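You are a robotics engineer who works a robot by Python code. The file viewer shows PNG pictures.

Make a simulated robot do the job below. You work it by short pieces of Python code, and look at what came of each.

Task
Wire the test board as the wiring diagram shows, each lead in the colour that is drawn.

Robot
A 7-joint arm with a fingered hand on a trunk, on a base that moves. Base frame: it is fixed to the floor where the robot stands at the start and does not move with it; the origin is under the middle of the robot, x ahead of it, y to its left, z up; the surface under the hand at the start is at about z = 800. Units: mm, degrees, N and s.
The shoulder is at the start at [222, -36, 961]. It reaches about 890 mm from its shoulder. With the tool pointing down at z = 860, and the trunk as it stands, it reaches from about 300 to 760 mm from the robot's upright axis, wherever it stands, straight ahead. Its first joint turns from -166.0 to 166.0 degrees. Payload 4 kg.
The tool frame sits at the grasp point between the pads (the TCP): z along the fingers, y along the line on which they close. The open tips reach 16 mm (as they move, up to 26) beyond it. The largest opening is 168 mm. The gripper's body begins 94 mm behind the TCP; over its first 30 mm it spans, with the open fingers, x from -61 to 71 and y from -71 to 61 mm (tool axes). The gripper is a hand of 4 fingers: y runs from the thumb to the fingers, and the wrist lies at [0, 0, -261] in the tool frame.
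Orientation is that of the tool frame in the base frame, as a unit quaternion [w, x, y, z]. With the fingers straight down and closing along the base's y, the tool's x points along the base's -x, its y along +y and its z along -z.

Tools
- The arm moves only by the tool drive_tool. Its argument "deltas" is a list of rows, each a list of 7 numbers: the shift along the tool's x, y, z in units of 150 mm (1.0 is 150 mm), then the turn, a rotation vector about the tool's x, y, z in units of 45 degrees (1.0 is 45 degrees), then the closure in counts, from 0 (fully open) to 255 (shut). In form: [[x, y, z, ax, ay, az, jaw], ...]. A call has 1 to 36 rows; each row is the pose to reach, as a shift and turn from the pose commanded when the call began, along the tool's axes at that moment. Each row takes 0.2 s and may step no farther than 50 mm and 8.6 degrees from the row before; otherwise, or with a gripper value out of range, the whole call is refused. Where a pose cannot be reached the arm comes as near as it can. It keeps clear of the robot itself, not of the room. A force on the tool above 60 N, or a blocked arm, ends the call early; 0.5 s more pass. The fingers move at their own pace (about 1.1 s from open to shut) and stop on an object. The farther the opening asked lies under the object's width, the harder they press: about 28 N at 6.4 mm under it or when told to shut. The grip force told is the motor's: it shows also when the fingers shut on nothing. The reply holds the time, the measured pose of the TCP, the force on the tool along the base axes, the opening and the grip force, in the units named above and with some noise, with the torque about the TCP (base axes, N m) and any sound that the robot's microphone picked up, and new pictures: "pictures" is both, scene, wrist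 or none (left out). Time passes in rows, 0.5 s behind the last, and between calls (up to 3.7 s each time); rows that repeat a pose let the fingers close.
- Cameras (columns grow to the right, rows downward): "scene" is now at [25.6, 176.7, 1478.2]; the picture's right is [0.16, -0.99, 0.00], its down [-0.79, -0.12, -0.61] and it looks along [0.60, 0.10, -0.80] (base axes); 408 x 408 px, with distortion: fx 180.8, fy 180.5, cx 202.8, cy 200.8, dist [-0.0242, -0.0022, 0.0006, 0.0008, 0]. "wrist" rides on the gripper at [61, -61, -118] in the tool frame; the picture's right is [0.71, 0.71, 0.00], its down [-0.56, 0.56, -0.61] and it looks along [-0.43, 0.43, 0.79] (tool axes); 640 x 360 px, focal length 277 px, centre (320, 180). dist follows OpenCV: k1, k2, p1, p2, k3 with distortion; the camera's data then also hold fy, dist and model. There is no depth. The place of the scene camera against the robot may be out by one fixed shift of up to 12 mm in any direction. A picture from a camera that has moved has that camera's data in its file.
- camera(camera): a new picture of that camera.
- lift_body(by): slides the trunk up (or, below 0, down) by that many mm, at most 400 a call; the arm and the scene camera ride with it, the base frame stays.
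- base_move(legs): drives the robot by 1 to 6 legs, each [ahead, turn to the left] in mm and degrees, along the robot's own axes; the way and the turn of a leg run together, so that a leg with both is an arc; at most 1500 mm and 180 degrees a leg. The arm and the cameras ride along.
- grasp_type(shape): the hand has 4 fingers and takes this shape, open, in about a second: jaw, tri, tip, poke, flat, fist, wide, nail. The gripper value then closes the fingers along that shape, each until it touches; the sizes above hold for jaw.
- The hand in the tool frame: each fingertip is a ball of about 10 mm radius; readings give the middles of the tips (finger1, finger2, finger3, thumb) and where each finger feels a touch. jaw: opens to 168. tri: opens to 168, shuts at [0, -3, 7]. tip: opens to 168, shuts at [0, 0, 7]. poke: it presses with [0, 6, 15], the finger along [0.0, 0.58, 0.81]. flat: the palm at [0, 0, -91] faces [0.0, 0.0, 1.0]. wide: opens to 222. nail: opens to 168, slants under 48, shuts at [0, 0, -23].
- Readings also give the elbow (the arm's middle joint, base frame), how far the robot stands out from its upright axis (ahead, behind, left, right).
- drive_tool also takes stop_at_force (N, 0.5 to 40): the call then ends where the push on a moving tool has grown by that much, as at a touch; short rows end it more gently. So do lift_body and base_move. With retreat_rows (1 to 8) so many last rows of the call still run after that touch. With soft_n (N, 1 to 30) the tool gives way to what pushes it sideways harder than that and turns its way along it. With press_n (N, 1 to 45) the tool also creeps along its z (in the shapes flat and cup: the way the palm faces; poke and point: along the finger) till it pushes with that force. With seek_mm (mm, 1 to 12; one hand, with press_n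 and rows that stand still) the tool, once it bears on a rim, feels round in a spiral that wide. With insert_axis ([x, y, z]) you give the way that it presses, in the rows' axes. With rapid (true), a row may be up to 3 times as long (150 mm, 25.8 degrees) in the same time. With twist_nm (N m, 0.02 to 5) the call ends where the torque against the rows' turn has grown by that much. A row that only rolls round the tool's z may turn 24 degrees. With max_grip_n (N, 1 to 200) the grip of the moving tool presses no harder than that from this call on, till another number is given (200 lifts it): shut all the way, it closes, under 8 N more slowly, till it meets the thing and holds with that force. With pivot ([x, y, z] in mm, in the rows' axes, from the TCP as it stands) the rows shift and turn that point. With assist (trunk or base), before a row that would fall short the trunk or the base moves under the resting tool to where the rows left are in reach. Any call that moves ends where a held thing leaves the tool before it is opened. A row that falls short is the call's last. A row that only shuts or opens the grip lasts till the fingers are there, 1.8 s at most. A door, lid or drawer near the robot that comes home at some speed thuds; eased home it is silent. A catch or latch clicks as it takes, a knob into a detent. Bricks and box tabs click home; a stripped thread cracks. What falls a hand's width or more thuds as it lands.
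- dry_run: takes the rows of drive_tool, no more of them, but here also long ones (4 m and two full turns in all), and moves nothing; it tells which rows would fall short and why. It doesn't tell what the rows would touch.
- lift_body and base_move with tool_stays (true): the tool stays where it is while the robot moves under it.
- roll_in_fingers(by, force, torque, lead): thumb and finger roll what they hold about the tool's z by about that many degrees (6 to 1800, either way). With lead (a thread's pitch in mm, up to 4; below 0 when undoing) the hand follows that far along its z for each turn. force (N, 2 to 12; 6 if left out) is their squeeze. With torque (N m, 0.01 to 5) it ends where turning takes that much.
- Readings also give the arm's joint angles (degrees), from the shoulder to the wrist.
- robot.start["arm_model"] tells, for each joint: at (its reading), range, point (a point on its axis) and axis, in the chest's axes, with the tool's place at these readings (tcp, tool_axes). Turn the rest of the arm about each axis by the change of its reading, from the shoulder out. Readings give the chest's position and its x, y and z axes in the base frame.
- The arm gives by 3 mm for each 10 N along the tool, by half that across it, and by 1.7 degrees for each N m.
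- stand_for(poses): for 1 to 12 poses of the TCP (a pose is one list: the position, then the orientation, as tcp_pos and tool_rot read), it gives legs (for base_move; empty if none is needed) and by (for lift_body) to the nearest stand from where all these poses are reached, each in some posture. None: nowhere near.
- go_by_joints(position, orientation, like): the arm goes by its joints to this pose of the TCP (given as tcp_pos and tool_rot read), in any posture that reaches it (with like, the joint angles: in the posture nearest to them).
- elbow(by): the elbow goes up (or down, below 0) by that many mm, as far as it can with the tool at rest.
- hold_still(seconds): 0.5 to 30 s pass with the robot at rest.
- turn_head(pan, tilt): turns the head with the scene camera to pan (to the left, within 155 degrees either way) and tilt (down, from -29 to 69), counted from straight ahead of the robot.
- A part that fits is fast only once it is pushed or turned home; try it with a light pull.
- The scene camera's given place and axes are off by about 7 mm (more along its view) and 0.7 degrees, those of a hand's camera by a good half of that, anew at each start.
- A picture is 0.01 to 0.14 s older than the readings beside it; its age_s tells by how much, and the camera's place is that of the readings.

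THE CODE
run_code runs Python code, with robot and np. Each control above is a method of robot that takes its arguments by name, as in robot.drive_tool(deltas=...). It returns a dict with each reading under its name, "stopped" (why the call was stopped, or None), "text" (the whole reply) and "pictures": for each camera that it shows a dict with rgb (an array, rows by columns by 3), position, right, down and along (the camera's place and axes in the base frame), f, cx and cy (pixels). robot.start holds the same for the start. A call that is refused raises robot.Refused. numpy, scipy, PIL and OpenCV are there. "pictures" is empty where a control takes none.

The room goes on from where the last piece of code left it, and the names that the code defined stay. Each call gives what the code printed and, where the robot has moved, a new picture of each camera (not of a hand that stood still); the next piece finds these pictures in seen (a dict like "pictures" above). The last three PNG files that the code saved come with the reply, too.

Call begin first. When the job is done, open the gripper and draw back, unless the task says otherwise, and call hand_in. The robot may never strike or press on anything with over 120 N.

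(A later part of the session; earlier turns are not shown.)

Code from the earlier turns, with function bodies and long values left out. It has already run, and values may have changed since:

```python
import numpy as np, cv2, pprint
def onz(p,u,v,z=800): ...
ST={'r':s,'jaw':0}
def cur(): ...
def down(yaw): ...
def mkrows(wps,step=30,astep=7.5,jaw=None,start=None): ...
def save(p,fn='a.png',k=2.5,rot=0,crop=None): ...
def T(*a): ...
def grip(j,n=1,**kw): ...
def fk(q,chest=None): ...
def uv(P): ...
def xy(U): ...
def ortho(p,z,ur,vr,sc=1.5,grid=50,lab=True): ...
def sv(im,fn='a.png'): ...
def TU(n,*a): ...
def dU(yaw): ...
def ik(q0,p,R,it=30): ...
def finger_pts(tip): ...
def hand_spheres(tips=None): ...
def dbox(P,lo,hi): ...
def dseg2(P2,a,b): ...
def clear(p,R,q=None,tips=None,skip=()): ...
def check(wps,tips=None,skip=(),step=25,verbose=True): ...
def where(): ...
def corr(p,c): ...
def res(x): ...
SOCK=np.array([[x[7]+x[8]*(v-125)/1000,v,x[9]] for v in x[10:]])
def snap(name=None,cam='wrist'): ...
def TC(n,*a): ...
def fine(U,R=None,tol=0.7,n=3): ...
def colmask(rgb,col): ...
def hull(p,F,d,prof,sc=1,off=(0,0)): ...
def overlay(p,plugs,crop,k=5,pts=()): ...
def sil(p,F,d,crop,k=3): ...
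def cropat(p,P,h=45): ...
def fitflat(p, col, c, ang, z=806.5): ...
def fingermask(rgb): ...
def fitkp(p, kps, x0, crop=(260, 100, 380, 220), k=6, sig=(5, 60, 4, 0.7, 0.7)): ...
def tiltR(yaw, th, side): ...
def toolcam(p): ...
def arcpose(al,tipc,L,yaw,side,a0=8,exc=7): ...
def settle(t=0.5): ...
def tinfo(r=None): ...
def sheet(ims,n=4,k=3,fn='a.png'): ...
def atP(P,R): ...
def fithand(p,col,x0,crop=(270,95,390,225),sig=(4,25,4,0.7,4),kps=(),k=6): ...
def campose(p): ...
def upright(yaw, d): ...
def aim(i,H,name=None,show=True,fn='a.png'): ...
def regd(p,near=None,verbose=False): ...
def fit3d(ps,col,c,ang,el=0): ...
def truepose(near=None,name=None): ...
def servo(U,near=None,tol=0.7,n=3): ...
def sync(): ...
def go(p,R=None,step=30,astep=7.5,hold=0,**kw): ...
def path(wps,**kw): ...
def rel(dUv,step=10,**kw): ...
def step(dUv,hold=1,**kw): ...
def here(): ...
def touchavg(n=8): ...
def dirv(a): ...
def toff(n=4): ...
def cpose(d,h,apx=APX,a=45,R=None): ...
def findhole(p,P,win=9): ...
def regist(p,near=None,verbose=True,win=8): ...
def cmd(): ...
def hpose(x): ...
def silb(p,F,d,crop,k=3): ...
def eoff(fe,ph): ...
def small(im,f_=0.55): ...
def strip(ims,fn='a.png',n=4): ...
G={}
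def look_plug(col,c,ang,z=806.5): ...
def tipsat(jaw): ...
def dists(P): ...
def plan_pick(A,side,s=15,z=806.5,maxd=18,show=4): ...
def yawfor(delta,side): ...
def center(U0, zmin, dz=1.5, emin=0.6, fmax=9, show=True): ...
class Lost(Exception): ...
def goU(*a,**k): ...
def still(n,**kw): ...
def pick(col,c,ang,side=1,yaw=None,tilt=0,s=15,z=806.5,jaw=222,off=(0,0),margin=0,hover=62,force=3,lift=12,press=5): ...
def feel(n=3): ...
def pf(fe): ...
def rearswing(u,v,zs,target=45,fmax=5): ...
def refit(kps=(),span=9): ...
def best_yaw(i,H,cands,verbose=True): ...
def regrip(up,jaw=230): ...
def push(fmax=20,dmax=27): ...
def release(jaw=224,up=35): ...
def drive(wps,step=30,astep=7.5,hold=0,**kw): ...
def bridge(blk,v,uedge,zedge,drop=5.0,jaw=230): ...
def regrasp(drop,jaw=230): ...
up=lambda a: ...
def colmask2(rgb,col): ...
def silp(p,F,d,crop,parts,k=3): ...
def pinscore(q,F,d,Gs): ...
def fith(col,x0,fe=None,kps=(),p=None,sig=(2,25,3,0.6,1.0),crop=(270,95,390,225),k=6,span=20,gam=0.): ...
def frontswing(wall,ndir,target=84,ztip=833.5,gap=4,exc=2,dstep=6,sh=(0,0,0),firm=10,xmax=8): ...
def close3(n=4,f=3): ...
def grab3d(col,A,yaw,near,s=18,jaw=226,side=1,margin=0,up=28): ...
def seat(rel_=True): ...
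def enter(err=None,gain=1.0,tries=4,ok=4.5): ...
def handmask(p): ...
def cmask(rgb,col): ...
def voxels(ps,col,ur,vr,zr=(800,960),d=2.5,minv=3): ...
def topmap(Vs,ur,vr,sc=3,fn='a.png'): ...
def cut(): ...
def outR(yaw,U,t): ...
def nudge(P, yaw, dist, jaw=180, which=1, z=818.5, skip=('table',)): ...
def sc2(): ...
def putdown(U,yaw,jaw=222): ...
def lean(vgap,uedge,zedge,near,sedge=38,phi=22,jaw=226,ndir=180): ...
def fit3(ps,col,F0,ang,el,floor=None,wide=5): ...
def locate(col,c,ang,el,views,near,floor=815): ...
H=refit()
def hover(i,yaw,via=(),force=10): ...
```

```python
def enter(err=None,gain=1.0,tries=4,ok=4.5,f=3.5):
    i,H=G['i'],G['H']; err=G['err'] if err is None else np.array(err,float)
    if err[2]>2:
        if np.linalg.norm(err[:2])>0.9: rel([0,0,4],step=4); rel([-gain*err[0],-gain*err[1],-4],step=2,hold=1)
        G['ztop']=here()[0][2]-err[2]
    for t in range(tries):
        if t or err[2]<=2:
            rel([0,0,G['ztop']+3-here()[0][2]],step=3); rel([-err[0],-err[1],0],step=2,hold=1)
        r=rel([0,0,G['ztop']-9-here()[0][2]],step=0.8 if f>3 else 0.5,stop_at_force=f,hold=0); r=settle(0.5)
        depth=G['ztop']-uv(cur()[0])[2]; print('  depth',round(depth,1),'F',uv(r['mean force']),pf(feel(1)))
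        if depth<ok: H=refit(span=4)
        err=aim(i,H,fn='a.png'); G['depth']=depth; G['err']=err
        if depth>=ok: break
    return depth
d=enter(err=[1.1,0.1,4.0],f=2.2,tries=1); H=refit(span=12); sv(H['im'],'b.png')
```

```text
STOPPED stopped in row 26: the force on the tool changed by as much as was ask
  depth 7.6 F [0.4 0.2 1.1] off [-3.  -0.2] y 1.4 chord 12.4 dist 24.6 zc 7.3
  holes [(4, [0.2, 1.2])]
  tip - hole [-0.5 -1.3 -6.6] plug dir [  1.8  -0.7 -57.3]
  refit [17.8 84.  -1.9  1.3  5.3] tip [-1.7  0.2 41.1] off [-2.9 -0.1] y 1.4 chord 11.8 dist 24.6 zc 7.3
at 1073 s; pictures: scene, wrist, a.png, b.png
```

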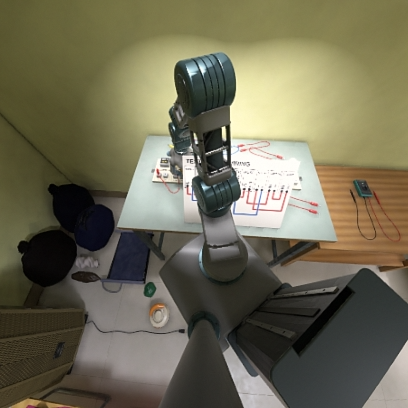

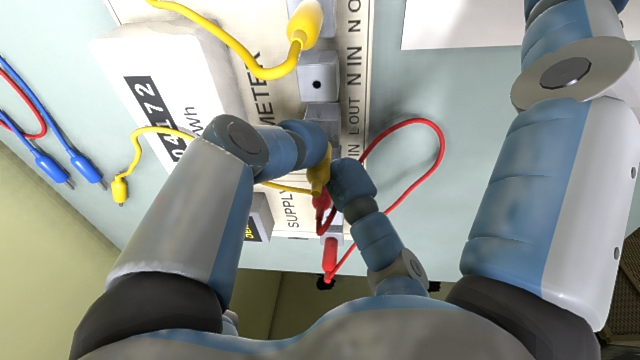

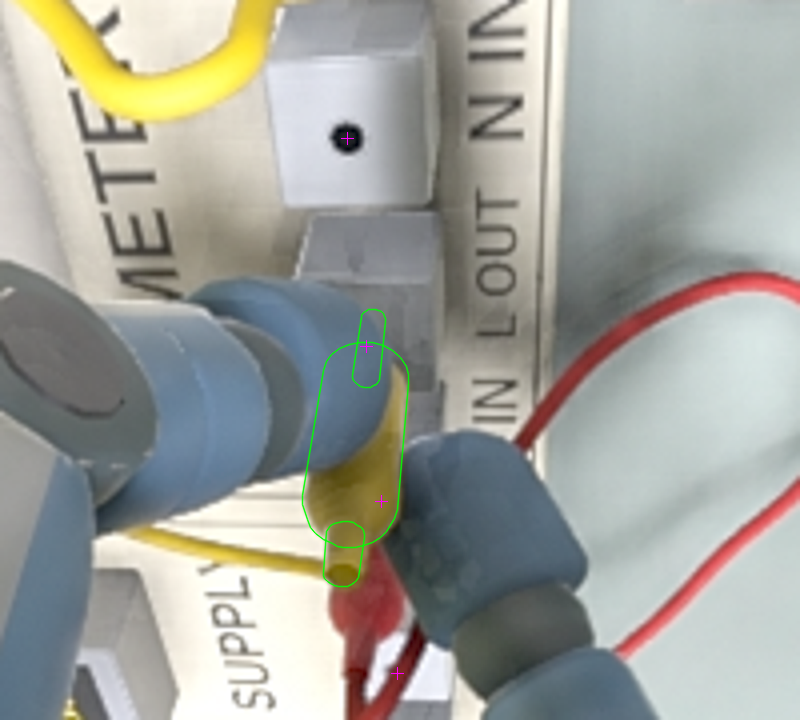

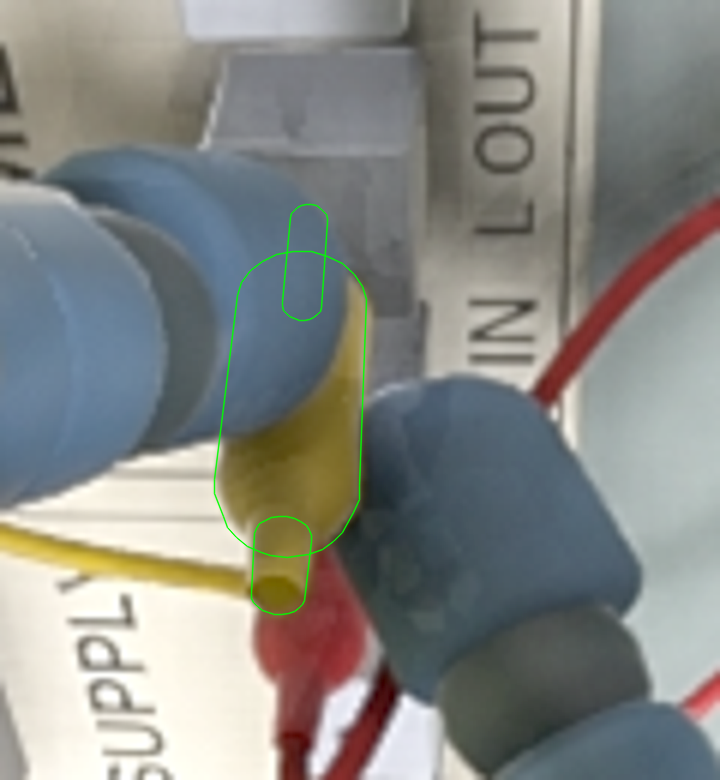

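```python
def recentre(up=0,jaw=230):
    H=G['H']; R=cmd()[1]; ph=np.radians(H['x'][1]); n=uv(R@np.array([-np.sin(ph),0,np.cos(ph)]))*[1,1,0]
    ST['blend']=False; grip(jaw,n=1); rel(1.05*H['x'][4]*n+[0,0,up],step=3,hold=1); im0=cut(); G['ztop']+=up; close3(); ST['blend']=True
    x=H['x'].copy(); x[4]=0; x[0]+=up; G['H']=dict(x=x); H=refit(span=10); strip([im0,H['im']]); return H
H=recentre(); aim(3,H,show=False)
```

```text
refit [17.9 83.2 -0.7  0.6  0.2] tip [ 3.8  0.2 40.6] off [0.2 0.5] y 0.7 chord 12.8 dist 26.5 zc 6.6
  holes []
  tip - hole [-0.7  0.8 -5.5] plug dir [  2.3   1.  -57.2]
at 1077 s; pictures: scene, wrist, a.png
```

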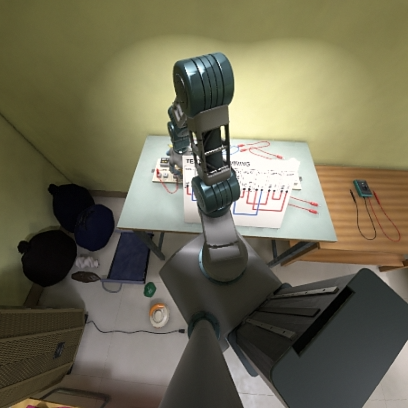

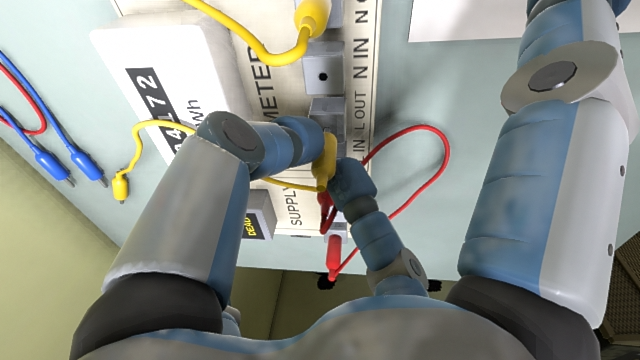

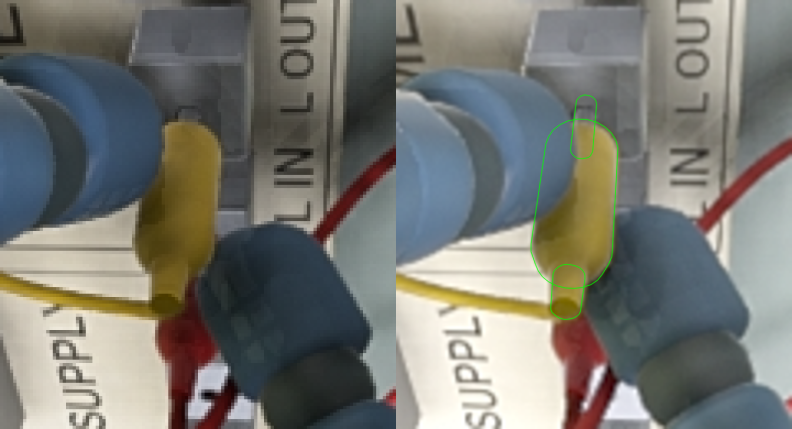

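```python
def home():
    grip(255,n=6,max_grip_n=12); log=push(fmax=18,dmax=30); ok=log[-1][1]>16.5 and log[-1][2]>15
    if ok: release(); sync()
    return ok
print(home())
```

```text
push (cmd depth, depth, Fz, Fside) [(9.6, 7.5, 2.2, 1.9), (11.6, 9.8, 3.0, 1.3), (13.6, 11.9, 2.8, 1.0), (15.6, 12.9, 4.5, 1.6), (17.6, 13.9, 6.7, 1.4), (19.6, 15.5, 10.0, 0.7), (21.6, 19.8, 8.0, 1.0), (23.6, 19.7, 10.4, 1.8), (25.6, 20.2, 15.3, 2.1), (27.6, 20.6, 19.0, 2.2)]
  touch [None, [-0.4, 7.4, 7.1], None, [-0.9, -6.0, 6.1]]
t 1090.8 U [597.9 337.9 896.6] yaw 40.1 zaxis [  7.    6.1 -56.5] F [ 0.2 -1.2 -0.2] gap 36.5 gf 0.2 J [26.4, -16.6, 5.4, 138.3, -2.0, 27.3, -99.7] trunk 0.0 [(13.1, 'plugs', 'f1'), (24.8, 'gusL', 'f0')]
True
at 1091 s; pictures: scene, wrist, b.png
```

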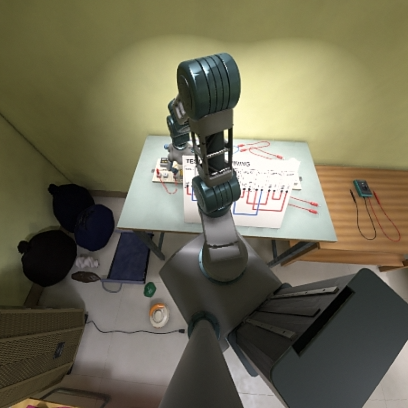

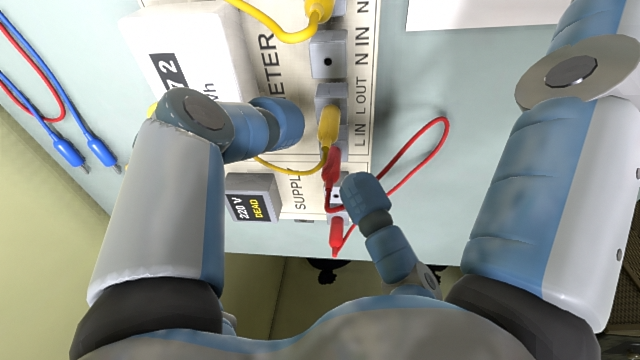

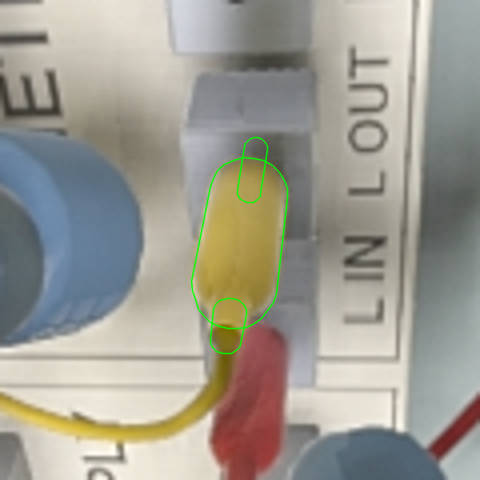

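```python
goU([615,340,960],40,step=15,margin=5); grip(165,max_grip_n=200); goU([740,370,965],-45,step=25,hold=1); p1=snap(); goU([760,400,930],-90,hold=1); p2=snap()
sv(np.hstack([ortho(p,806,(640,910),(250,520),sc=2.7,grid=50) for p in (p1,p2)]),'a.png')
```

```text
at 1098 s; pictures: scene, wrist, a.png
```

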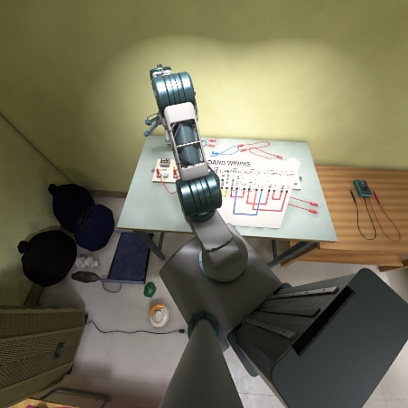

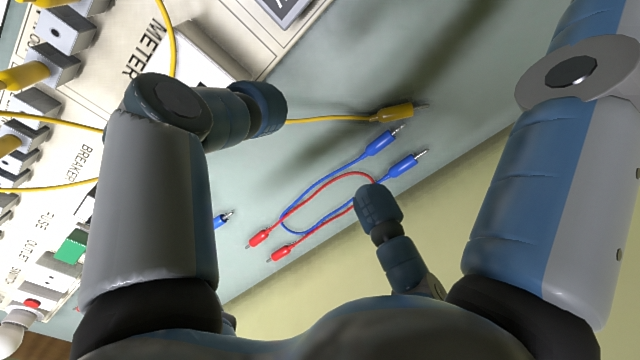

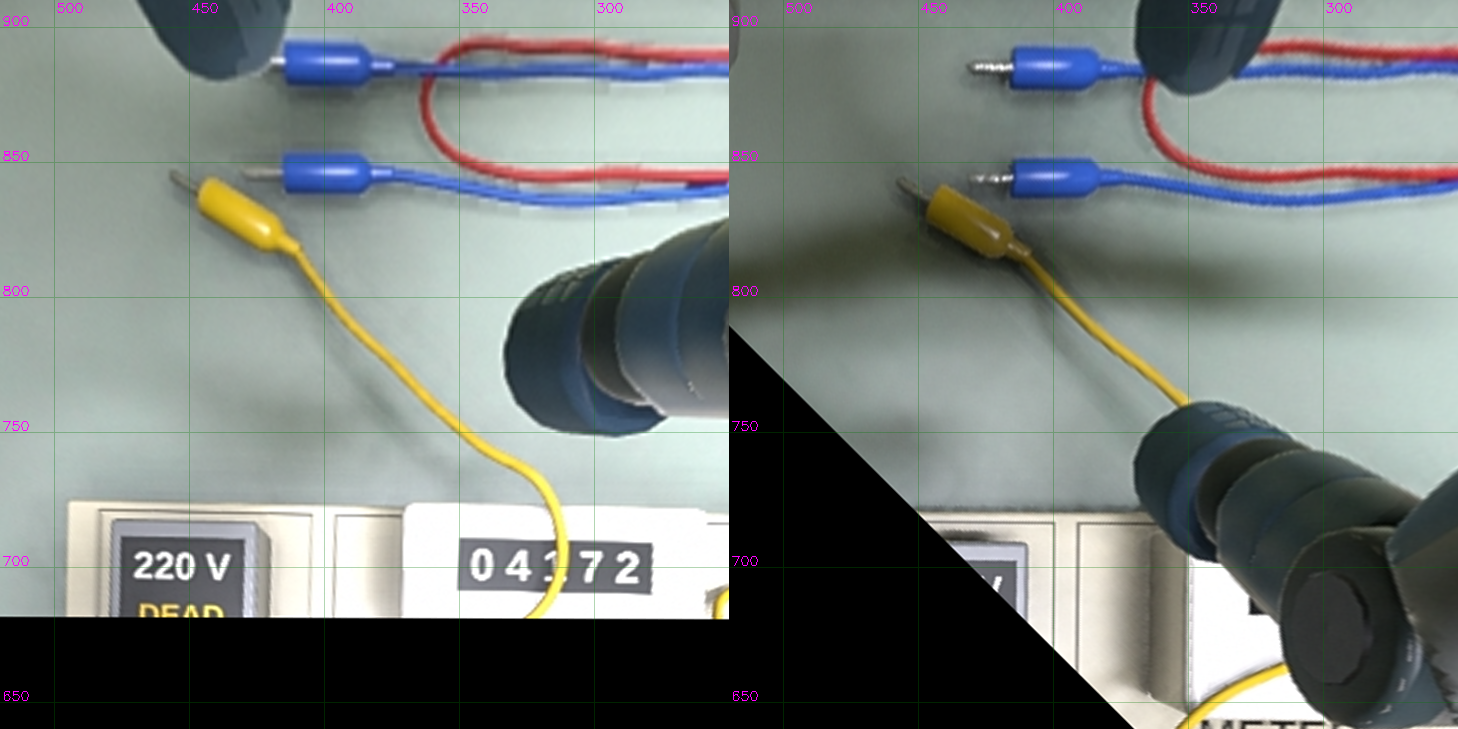

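```python
def trace(ps,col,a,b,w=18,zr=(800,870),n=7,minv=3,bias=2):
    a=np.array(a,float); b=np.array(b,float); lo=np.minimum(a,b)-w; hi=np.maximum(a,b)+w
    V=voxels(ps,col,(lo[0],hi[0]),(lo[1],hi[1]),zr=zr,d=1.25,minv=minv); t=(b-a)/np.linalg.norm(b-a); s_=(V[:,:2]-a)@t; lat=(V[:,:2]-a)@[-t[1],t[0]]; out=[]
    for x in np.linspace(0,np.linalg.norm(b-a),n):
        m=V[(abs(s_-x)<1.5)&(abs(lat)<w)]
        if len(m): out.append(np.median(m,0)); print('  ',out[-1].round(1),m.std(0).round(1),len(m))
    return np.array(out)
def views(c,yaws,z=895,near=None):
    ps=[]
    for y in yaws: goU([c[0],c[1],z],y,step=25,hold=1,margin=4); ps.append(regd(snap(),near))
    return ps
def cablegrab(P,yaw,tilt=0,jaw=224,f=12,lift=15,near=None):
    R=tiltR(yaw,tilt,1); P=np.array(P,float); P[2]=max(P[2],812); U=P-uv(R@np.array([0,0,7.]))
    print('  clear',clear(xy(U),R,tips=tipsat(jaw))[:2],clear(xy(U),R,tips=[[97,0,5],[0,9,8],[-97,0,5],[0,-9,8]])[:2])
    goU(U+[0,0,55],R,step=20,margin=4); grip(jaw,max_grip_n=200); goU(U+[0,0,25],R,hold=1,margin=3)
    t,_,p=truepose(near); sh=(here()[0]-t)*[1,1,0]
    goU(U+sh+[0,0,8],R,margin=1); r=path([(U+sh,R)],step=1.5,stop_at_force=2.5); im0=snap()['rgb'][70:250,240:420]
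    for i in range(2): grip(255,n=3,max_grip_n=f)
    rel([0,0,lift],step=5,hold=1); tinfo(); im2=snap()['rgb'][70:250,240:420]
    sv(cv2.resize(np.hstack([im0,im2]),None,fx=2.8,fy=2.8,interpolation=cv2.INTER_CUBIC),'a.png')
ps=views((770,375),[-130,-85,-40,5],z=905); T_=trace(ps,'y',(812,408),(755,355))
```

```text
[808.2 412.  822.5] [ 2.8  3.  11.5] 287
   [799.5 403.2 816.2] [1.2 1.2 4.5] 123
   [788.2 395.8 821.2] [1.3 1.3 4.4] 105
   [777.  388.2 827.5] [1.2 1.2 4.7] 101
   [767.  379.5 832.5] [1.2 1.2 4.8] 120
   [758.2 370.8 836.2] [1.1 1.1 4.5] 87
   [747.  363.2 842.5] [1.1 1.1 5. ] 99
at 1104 s; pictures: scene, wrist
```

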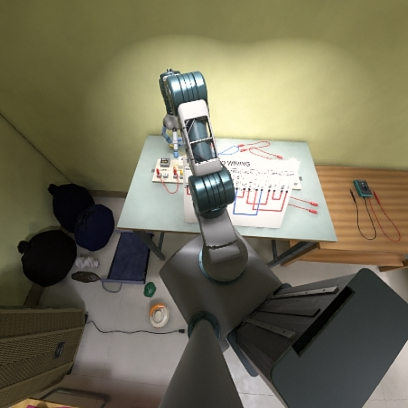

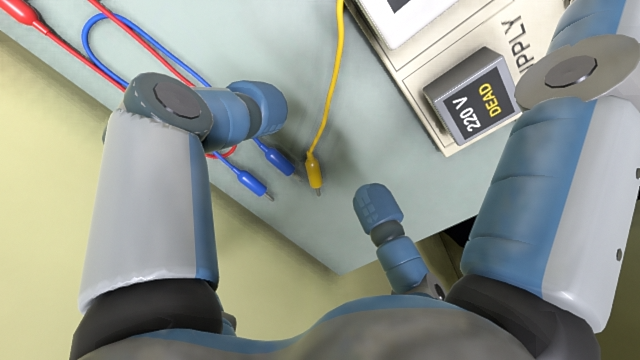

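```python
goU([770,385,905],-60); cablegrab((794,399.5,816),-118,lift=8)
goU([778,352,835],-112,step=6,margin=0); goU([778,350,824],-112,step=4,margin=-3); grip(222,n=2); rel([0,0,30],step=8); grip(165,max_grip_n=200)
goU([800,385,880],-112,hold=1,margin=4); A=look_plug('y',(805,388),65); sv(A['im'],'b.png'); kw=plan_pick(A,1,s=16,maxd=6,show=2)
```

```text
clear [(6.0, 'table', 'f1'), (13.8, 'meter', 'f2')] [(5.0, 'table', 'f1'), (15.6, 'board', 'f2')]
  gap 0.0 gf 12.4 tips [0.1, 8.9, 8.4] [-0.3, -9.5, 8.4] idle [99.5, 0.2, 4.8] touch None meanF None
  plug F [803.7 404.3 806.5] ang 66.9 fill 0.89 cmd-cam [ 0.8  0.5 -0.8]
   (np.float64(6.0), {'yaw': -113.08438035637536, 'tilt': 0, 'jaw': 220, 'off': [0.0, -0.0]}, 0.0, (20.3, 'board', 'f2'))
   (np.float64(5.9), {'yaw': -116.08438035637536, 'tilt': 0, 'jaw': 220, 'off': [0.0, -0.0]}, -3.0, (15.1, 'board', 'f2'))
at 1124 s; pictures: scene, wrist, a.png, b.png
```

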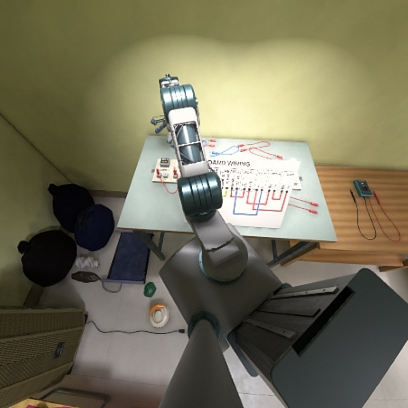

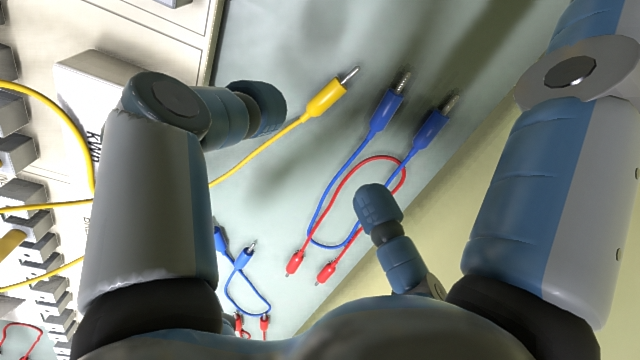

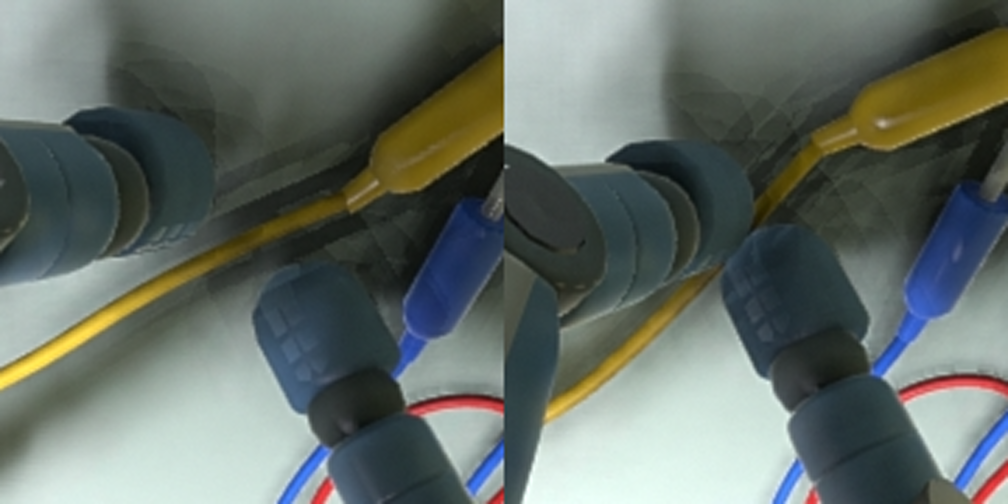

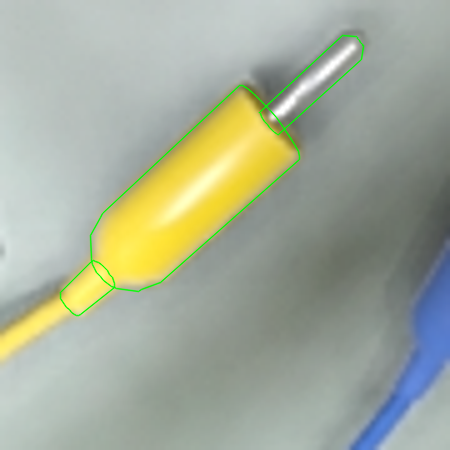

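```python
H=pick('y',(798,390),67,side=1,s=16.5,jaw=223,press=6)
if G['fe']['off'][1]<3.4:
    goU([797,385,890],-110,step=10,margin=2); goU([770,345,905],-60,step=10,astep=4,margin=3); goU([730,315,915],-10,step=10,astep=4,margin=3); goU([655,315,915],0,step=10,astep=4,margin=3,hold=1); H=refit(); save(H['p'],'b.png',k=2)
```

```text
plug F [803.1 403.7 806.5] ang 66.8 fill 0.91 cmd-cam [0.3 0.3 1. ]
  clear [(19.5, 'board', 'f2'), (25.8, 'meter', 'f2'), (27.9, 'supply', 'f3')]
STOPPED stopped in row 9: the force on the tool changed by as much as was aske
  down at [797.6 388.6 818.2] [None, None, None, [-5.0, -20.7, 18.1]]
  press [-0.4 -0.9  3.2] [None, [-3.1, 20.5, 18.0], None, [-2.0, -19.8, 17.8]]
  press [-0.9 -0.2  6.5] [None, [-0.1, 19.1, 17.8], None, [-0.1, -19.9, 17.7]]
  gap 9.3 gf 2.7 tips [0.3, 13.8, 6.5] [-0.4, -13.3, 5.7] idle [111.0, -0.3, -3.3] touch [None, [0.5, 9.9, 13.2], None, [-0.4, -9.9, 14.0]] meanF [-0.24, -0.03, 6.17]
  gap 9.2 gf 3.4 tips [0.3, 13.8, 6.5] [-0.4, -13.3, 5.7] idle [111.0, -0.3, -3.3] touch [None, [-0.4, 6.3, 9.4], None, [0.0, -5.2, 8.8]] meanF [-0.05, -0.42, 0.18]
  held [17.   3.8  0.9  0.3  3.1] off [-0.2  2.1] chord 11.825000000000001
  refit [17.5  0.4  0.3  0.3  2.5] tip [33.4  0.4  9.6] off [0.3 1.9] y -0.1 chord 11.8 dist 27.1 zc 6.1
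at 1151 s; pictures: scene, wrist, a.png, b.png
```

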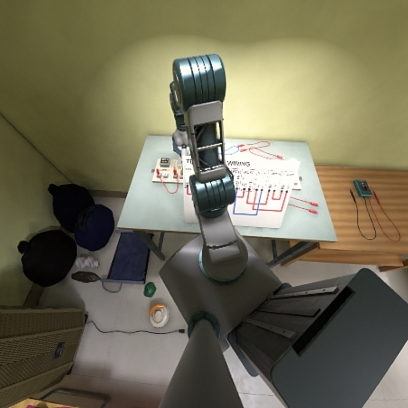

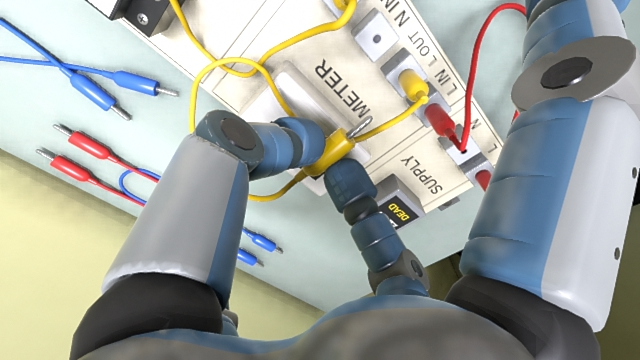

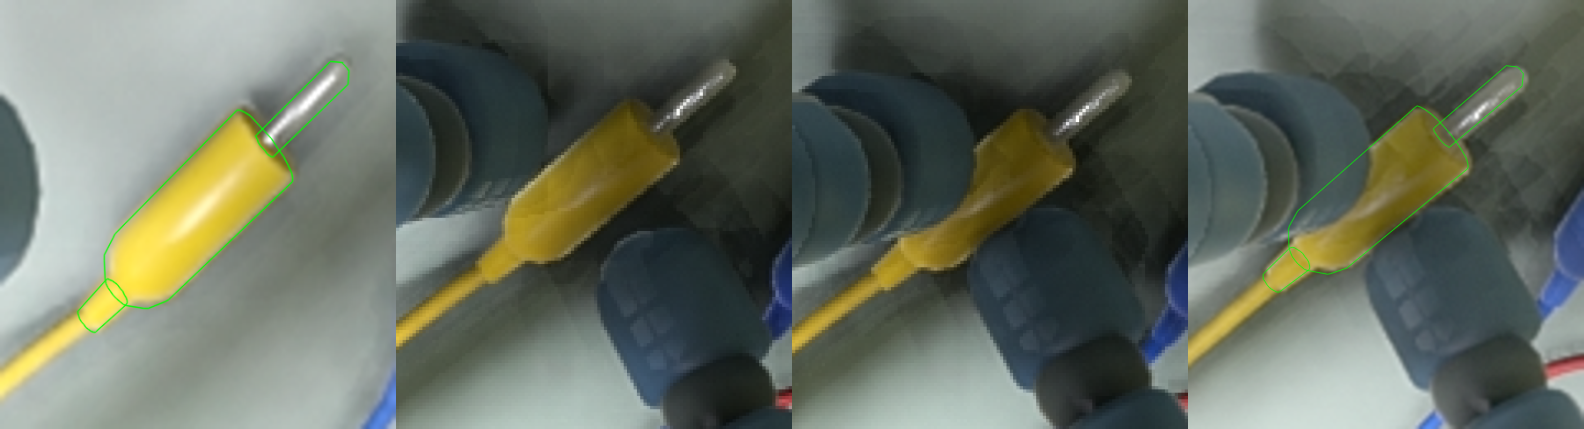

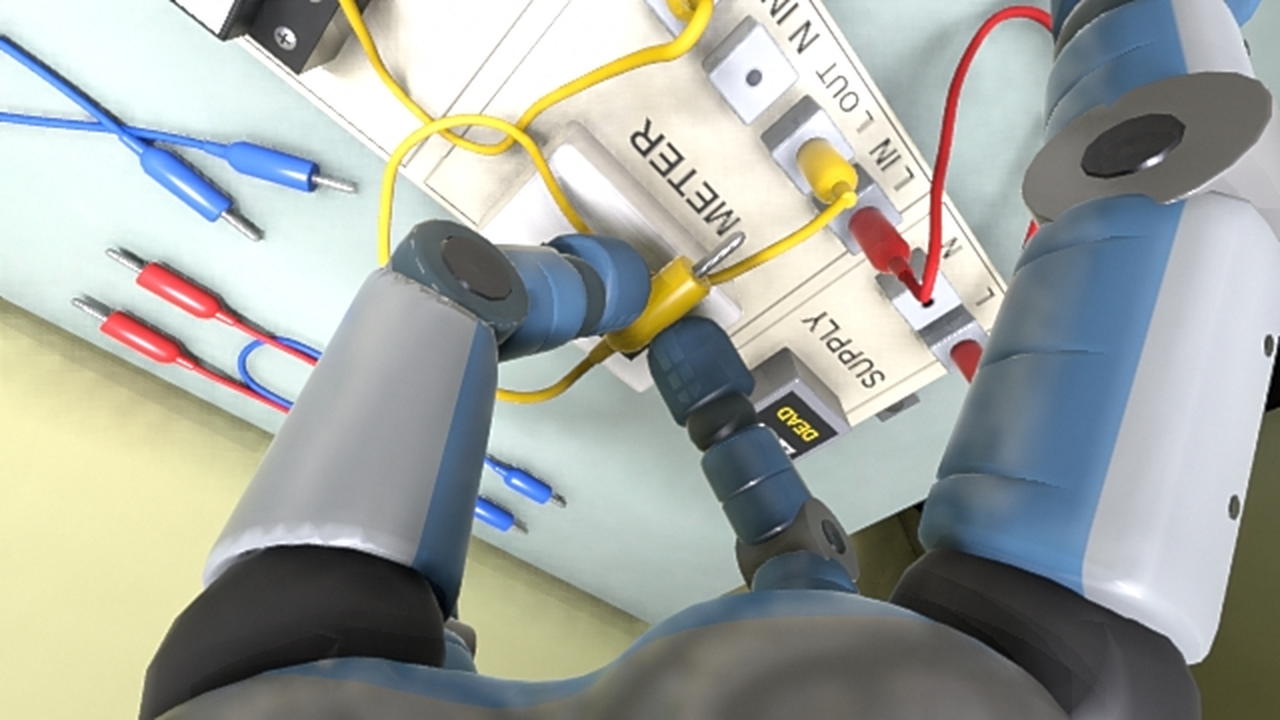

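```python
p=regd(H['p'],4)
for a,b in [(850,200),(790,245),(720,280),(585,230),(540,160),(480,122),(400,160),(385,260),(680,40),(600,72),(520,130),(450,135),(380,75)]:
    print((a,b),[uv(onz(p,a/2,b/2,z))[:2].round(0).tolist() for z in (835,853,870,885)])
goU([645,295,915],0,step=10,hold=1,margin=3); save(snap(),'a.png',k=2)
```

```text
(850, 200) [[598.0, 366.0], [598.0, 356.0], [598.0, 346.0], [598.0, 337.0]]
(790, 245) [[625.0, 365.0], [622.0, 355.0], [620.0, 345.0], [617.0, 337.0]]
(720, 280) [[654.0, 358.0], [649.0, 348.0], [644.0, 339.0], [639.0, 331.0]]
(585, 230) [[676.0, 304.0], [669.0, 300.0], [662.0, 295.0], [656.0, 291.0]]
(540, 160) [[668.0, 275.0], [661.0, 273.0], [655.0, 271.0], [650.0, 270.0]]
(480, 122) [[672.0, 253.0], [665.0, 253.0], [659.0, 253.0], [653.0, 253.0]]
(400, 160) [[703.0, 241.0], [693.0, 242.0], [684.0, 243.0], [676.0, 244.0]]
(385, 260) [[742.0, 257.0], [729.0, 256.0], [716.0, 256.0], [705.0, 256.0]]
(680, 40) [[608.0, 283.0], [607.0, 280.0], [606.0, 278.0], [605.0, 275.0]]
(600, 72) [[632.0, 271.0], [629.0, 270.0], [626.0, 268.0], [623.0, 267.0]]
(520, 130) [[665.0, 264.0], [658.0, 263.0], [653.0, 262.0], [647.0, 261.0]]
(450, 135) [[683.0, 248.0], [675.0, 249.0], [668.0, 249.0], [661.0, 249.0]]
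(380, 75) [[683.0, 222.0], [675.0, 225.0], [668.0, 227.0], [661.0, 230.0]]
at 1152 s; pictures: scene, wrist, a.png
```

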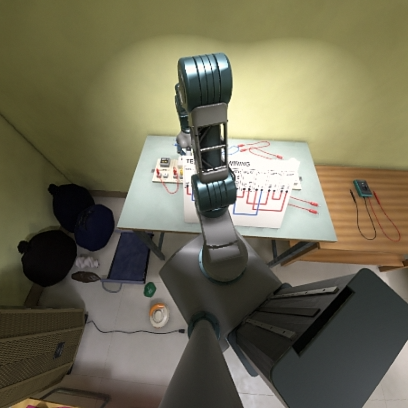

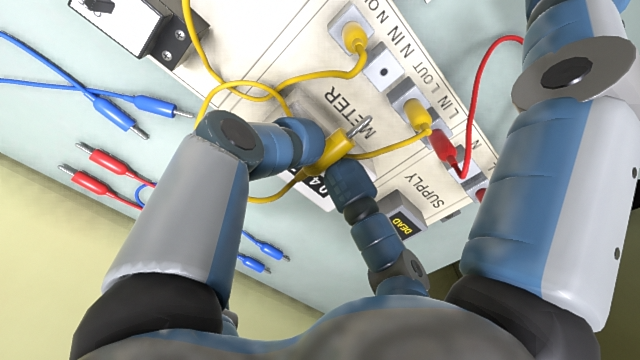

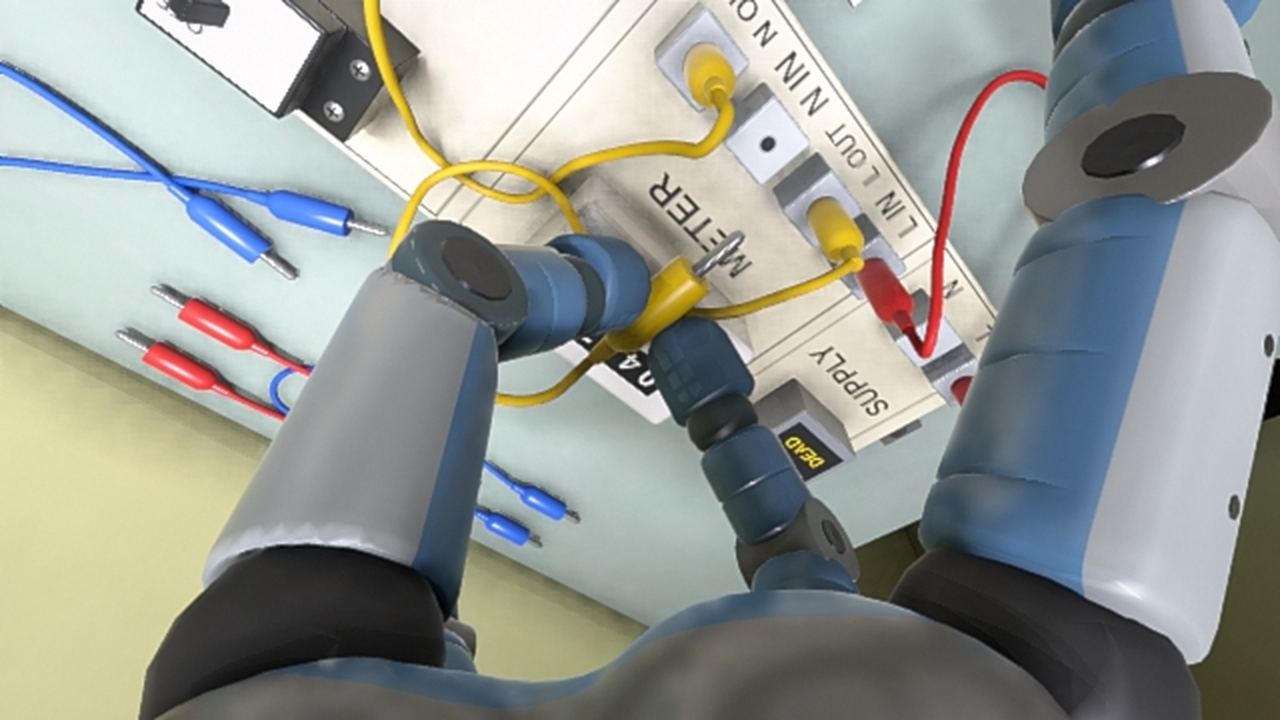

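```python
goU([665,350,915],0,step=10,margin=3); goU([655,360,895],0,step=10,margin=3,hold=1); H=refit(); save(H['p'],'c.png',k=1.5)
lean(358,653,850.3,4)
A=locate('y',(630,358,838),180,40,[((637,358,885),0),((645,352,900),-40)],4); strip(G['ims'])
```

```text
refit [17.5  0.4  1.2  0.1  2.6] tip [33.5  0.9  9.8] off [0.2 2.3] y -0.2 chord 11.3 dist 27.1 zc 6.1
  lean shift [ 0.  -0.1 -0. ] z 853.9 [0.6, 0.7, 0.3, 0.2, 0.8] off [-2.6  3.7] y -0.2 chord 11.5 dist 26.2 zc 5.8
  F [612.8 360.2 831.7] ang 181.8 el 38.3 tip [600.2 359.9 821.8] relief [644.2 361.2 856.5]
at 1167 s; pictures: scene, wrist, c.png, b.png, a.png
```

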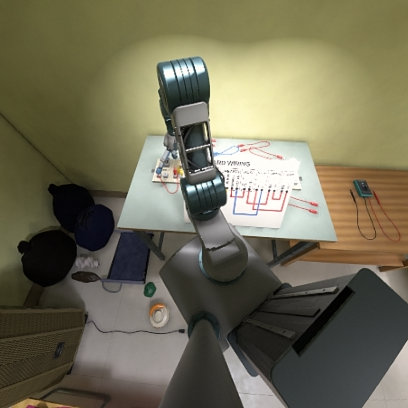

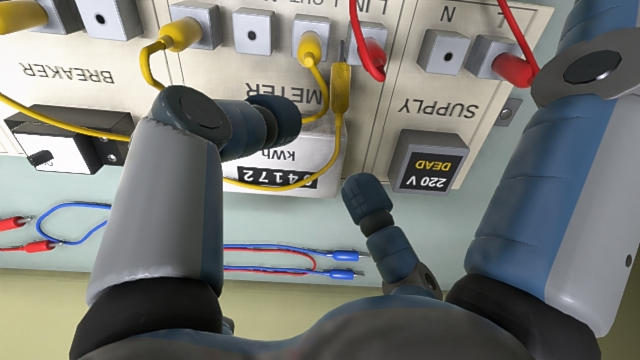

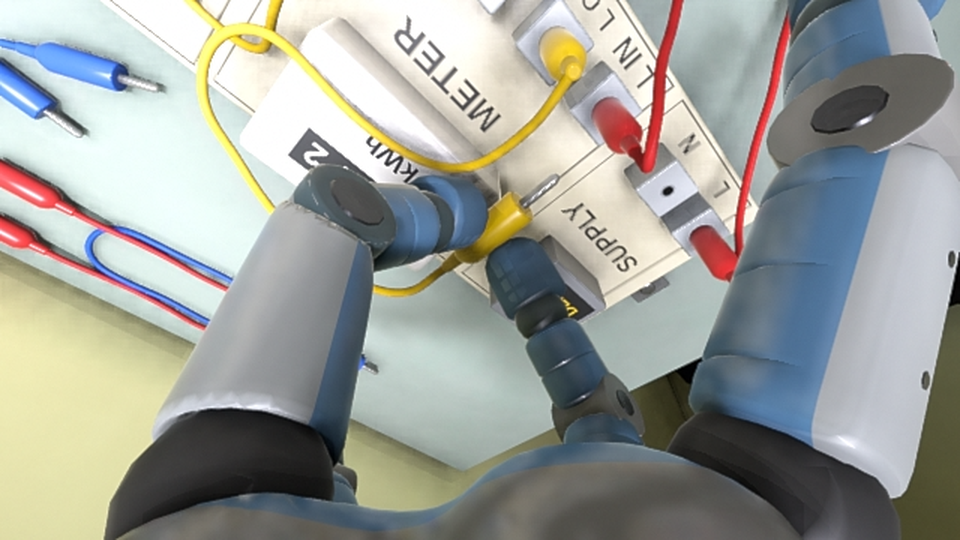

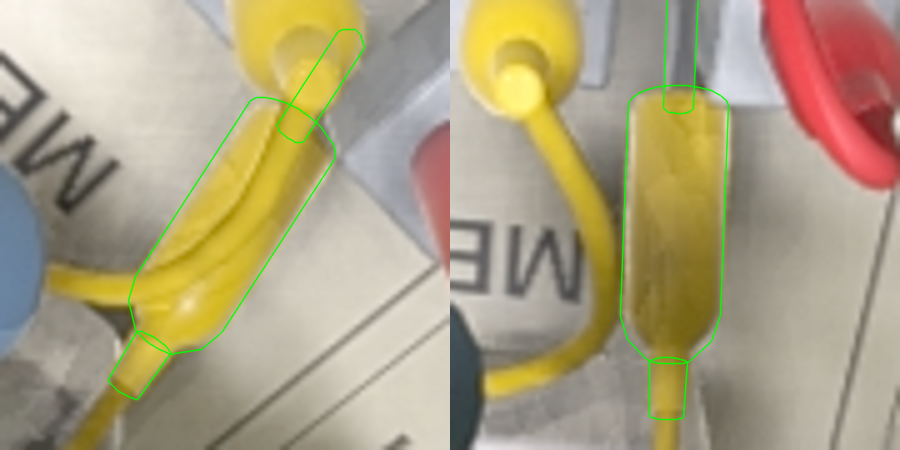

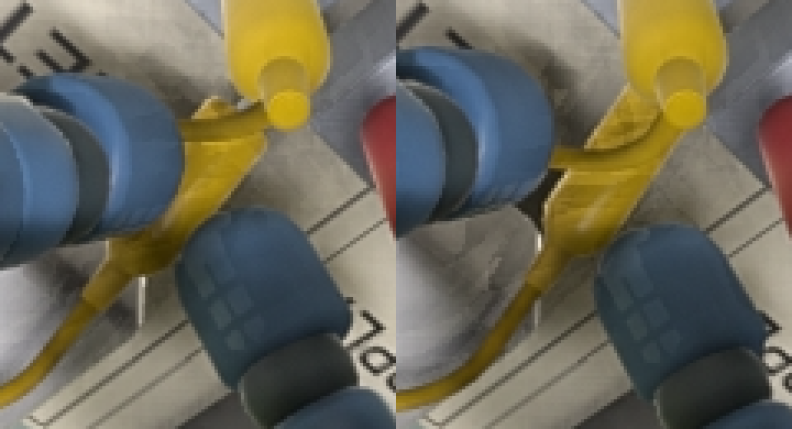

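```python
def deeper(A,e):
    B=dict(A); d=A['d']; n=np.array([0,0,-1.])+d[2]*d; B['F']=A['F']+e*n/np.linalg.norm(n); return B
H=grab3d('y',deeper(A,0.6),A['ang']-180,4,s=18); where()
```

```text
clear [(6.7, 'socks', 'f1'), (11.9, 'plugs', 'f1'), (15.0, 'meter', 'f3')]
  shift [-0.6 -0.2  0. ]
  grabbed off [-1.7  2.4] y 1.1 chord 9.9 dist 24.3 zc 6.5 [ 29.4  29.7 -10.1   1.7   1.2]
t 1175.7 U [626.7 359.9 849.1] yaw 1.7 zaxis [ -0.1   0.  -57.3] F [-0.7  0.2  1. ] gap 3.7 gf 2.9 J [17.5, -5.9, 25.1, 121.2, -0.1, 33.8, -64.1] trunk 0.0 [(5.7, 'socks', 'f1'), (10.5, 'plugs', 'f1')]
at 1176 s; pictures: scene, wrist, a.png
```

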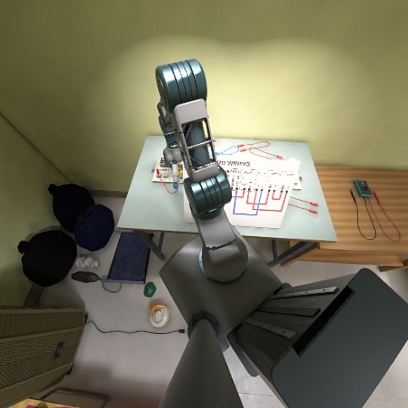

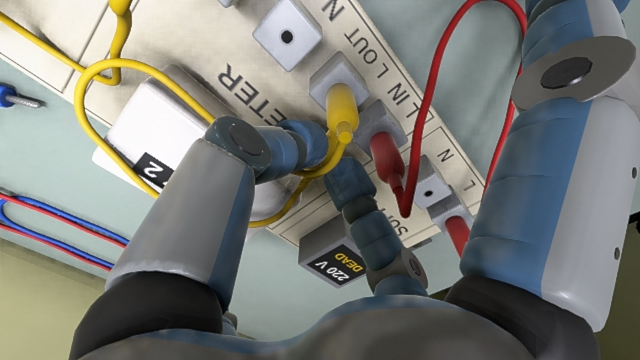

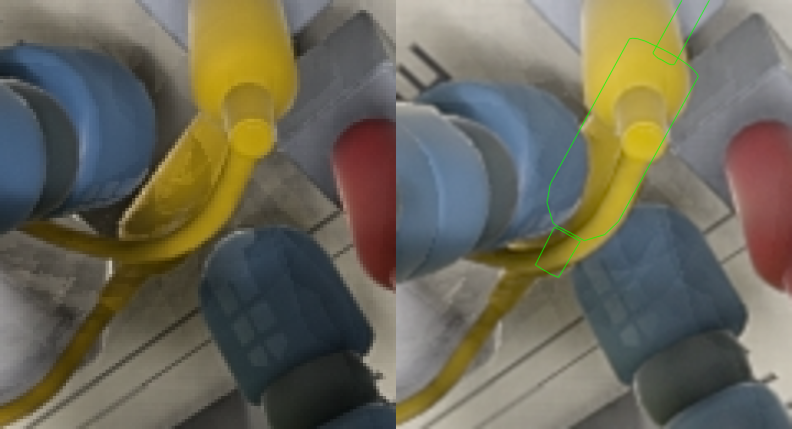

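```python
grip(224,n=2); rel([0,0,30],step=6); grip(195)
ps=[]
for U,y in [((640,362,895),0),((645,358,900),-45),((645,362,900),-90),((648,365,900),-130)]:
    goU(U,y,margin=3,hold=1,step=25); ps.append(regd(snap(),4))
A=fit3(ps[1:],'y',[613,360,828],181,36,floor=815,wide=3)
V=voxels(ps,'y',(600,670),(300,358),zr=(835,895),d=1.25,minv=3)
for u in range(605,665,6):
    m=V[(abs(V[:,0]-u)<1.5)&(V[:,1]>325)&(V[:,2]>850)]
    if len(m): print(u,np.median(m,0),m.std(0).round(1),len(m))
sv(np.vstack([np.hstack([p['rgb'] for p in ps[:2]]),np.hstack([p['rgb'] for p in ps[2:]])]),'a.png')
```

```text
F [613.8 361.1 826.2] ang 182.5 el 35.7 tip [600.8 360.5 816.9] relief [646.2 362.5 849.6]
605 [605.  343.8 872.5] [1.  3.2 8.6] 348
611 [610.  348.8 873.8] [0.6 2.2 5.5] 145
617 [616.2 351.2 870. ] [0.6 2.4 5.3] 127
623 [622.5 353.8 868.8] [0.6 2.2 4.5] 74
629 [630.  355.  861.2] [0.6 1.9 4. ] 59
635 [635.  353.8 856.2] [1.  1.7 3.1] 115
641 [640.  351.2 853.8] [0.6 1.9 2. ] 51
647 [646.2 346.2 851.2] [0. 1. 0.] 3
at 1185 s; pictures: scene, wrist, b.png, a.png
```

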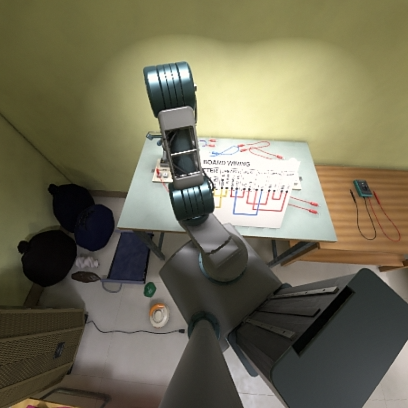

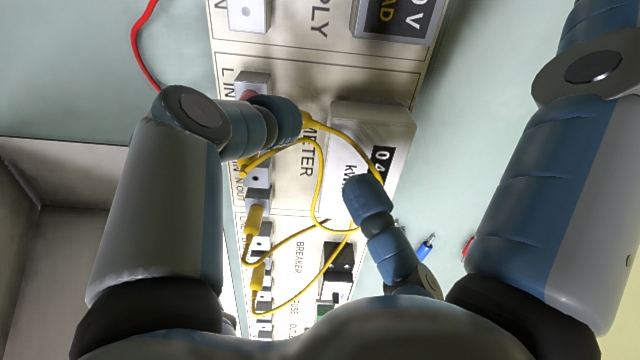

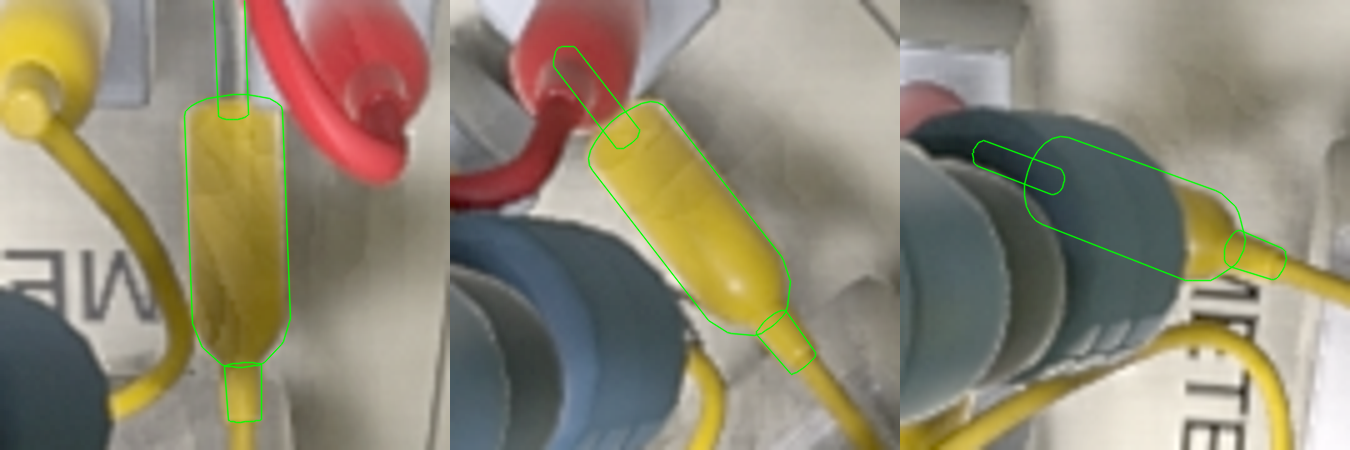

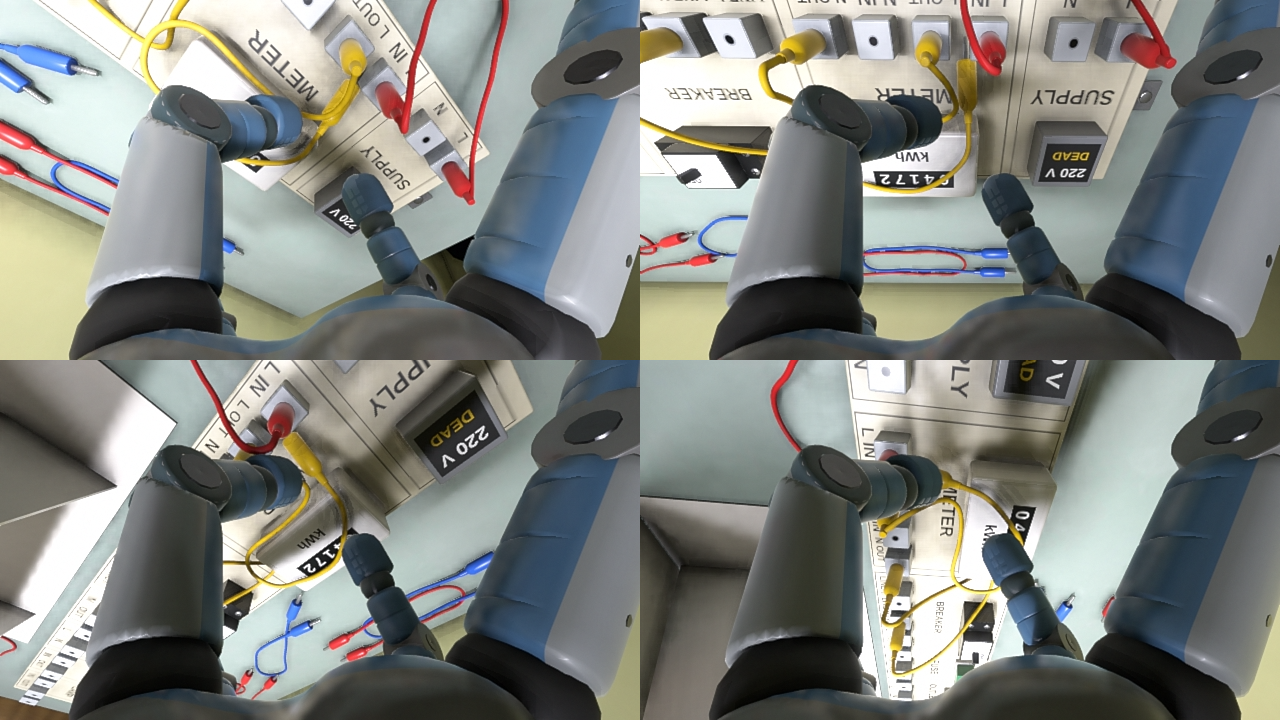

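```python
yaw=A['ang']-180; R=dU(yaw); B=deeper(A,0.5); P=B['F']-18*B['d']; U=P+[0,0,6.9]; print(U)
goU([640,392,900],yaw,margin=3,step=25); grip(226); goU([627,392,885],yaw,margin=2,hold=1)
t,_,p=truepose(1); sh=(here()[0]-t)*[1,1,0]; print(sh,p.get('off')); ims=[]
goU(np.array([627,392,867])+sh,yaw,margin=1,step=6); goU(np.array([627,350,866])+sh,yaw,margin=1,step=5); ims.append(cut())
goU(U+sh+[0,-1,12],yaw,margin=0,step=4); ST['blend']=False; r=path([(U+sh,R)],step=2,hold=1,stop_at_force=3); ims.append(cut())
close3(); ST['blend']=True; fe=feel(3); print(pf(fe)); ims.append(cut()); strip(ims); save(snap(),'b.png',k=2)
```

```text
[628.7 361.8 843.3]
[-0.4 -0.2  0. ] [0.6 1.7 0. ]
off [ 0.1 -0.1] y -3.5 chord 13.0 dist 27.5 zc 6.2
at 1200 s; pictures: scene, wrist, a.png, b.png
```

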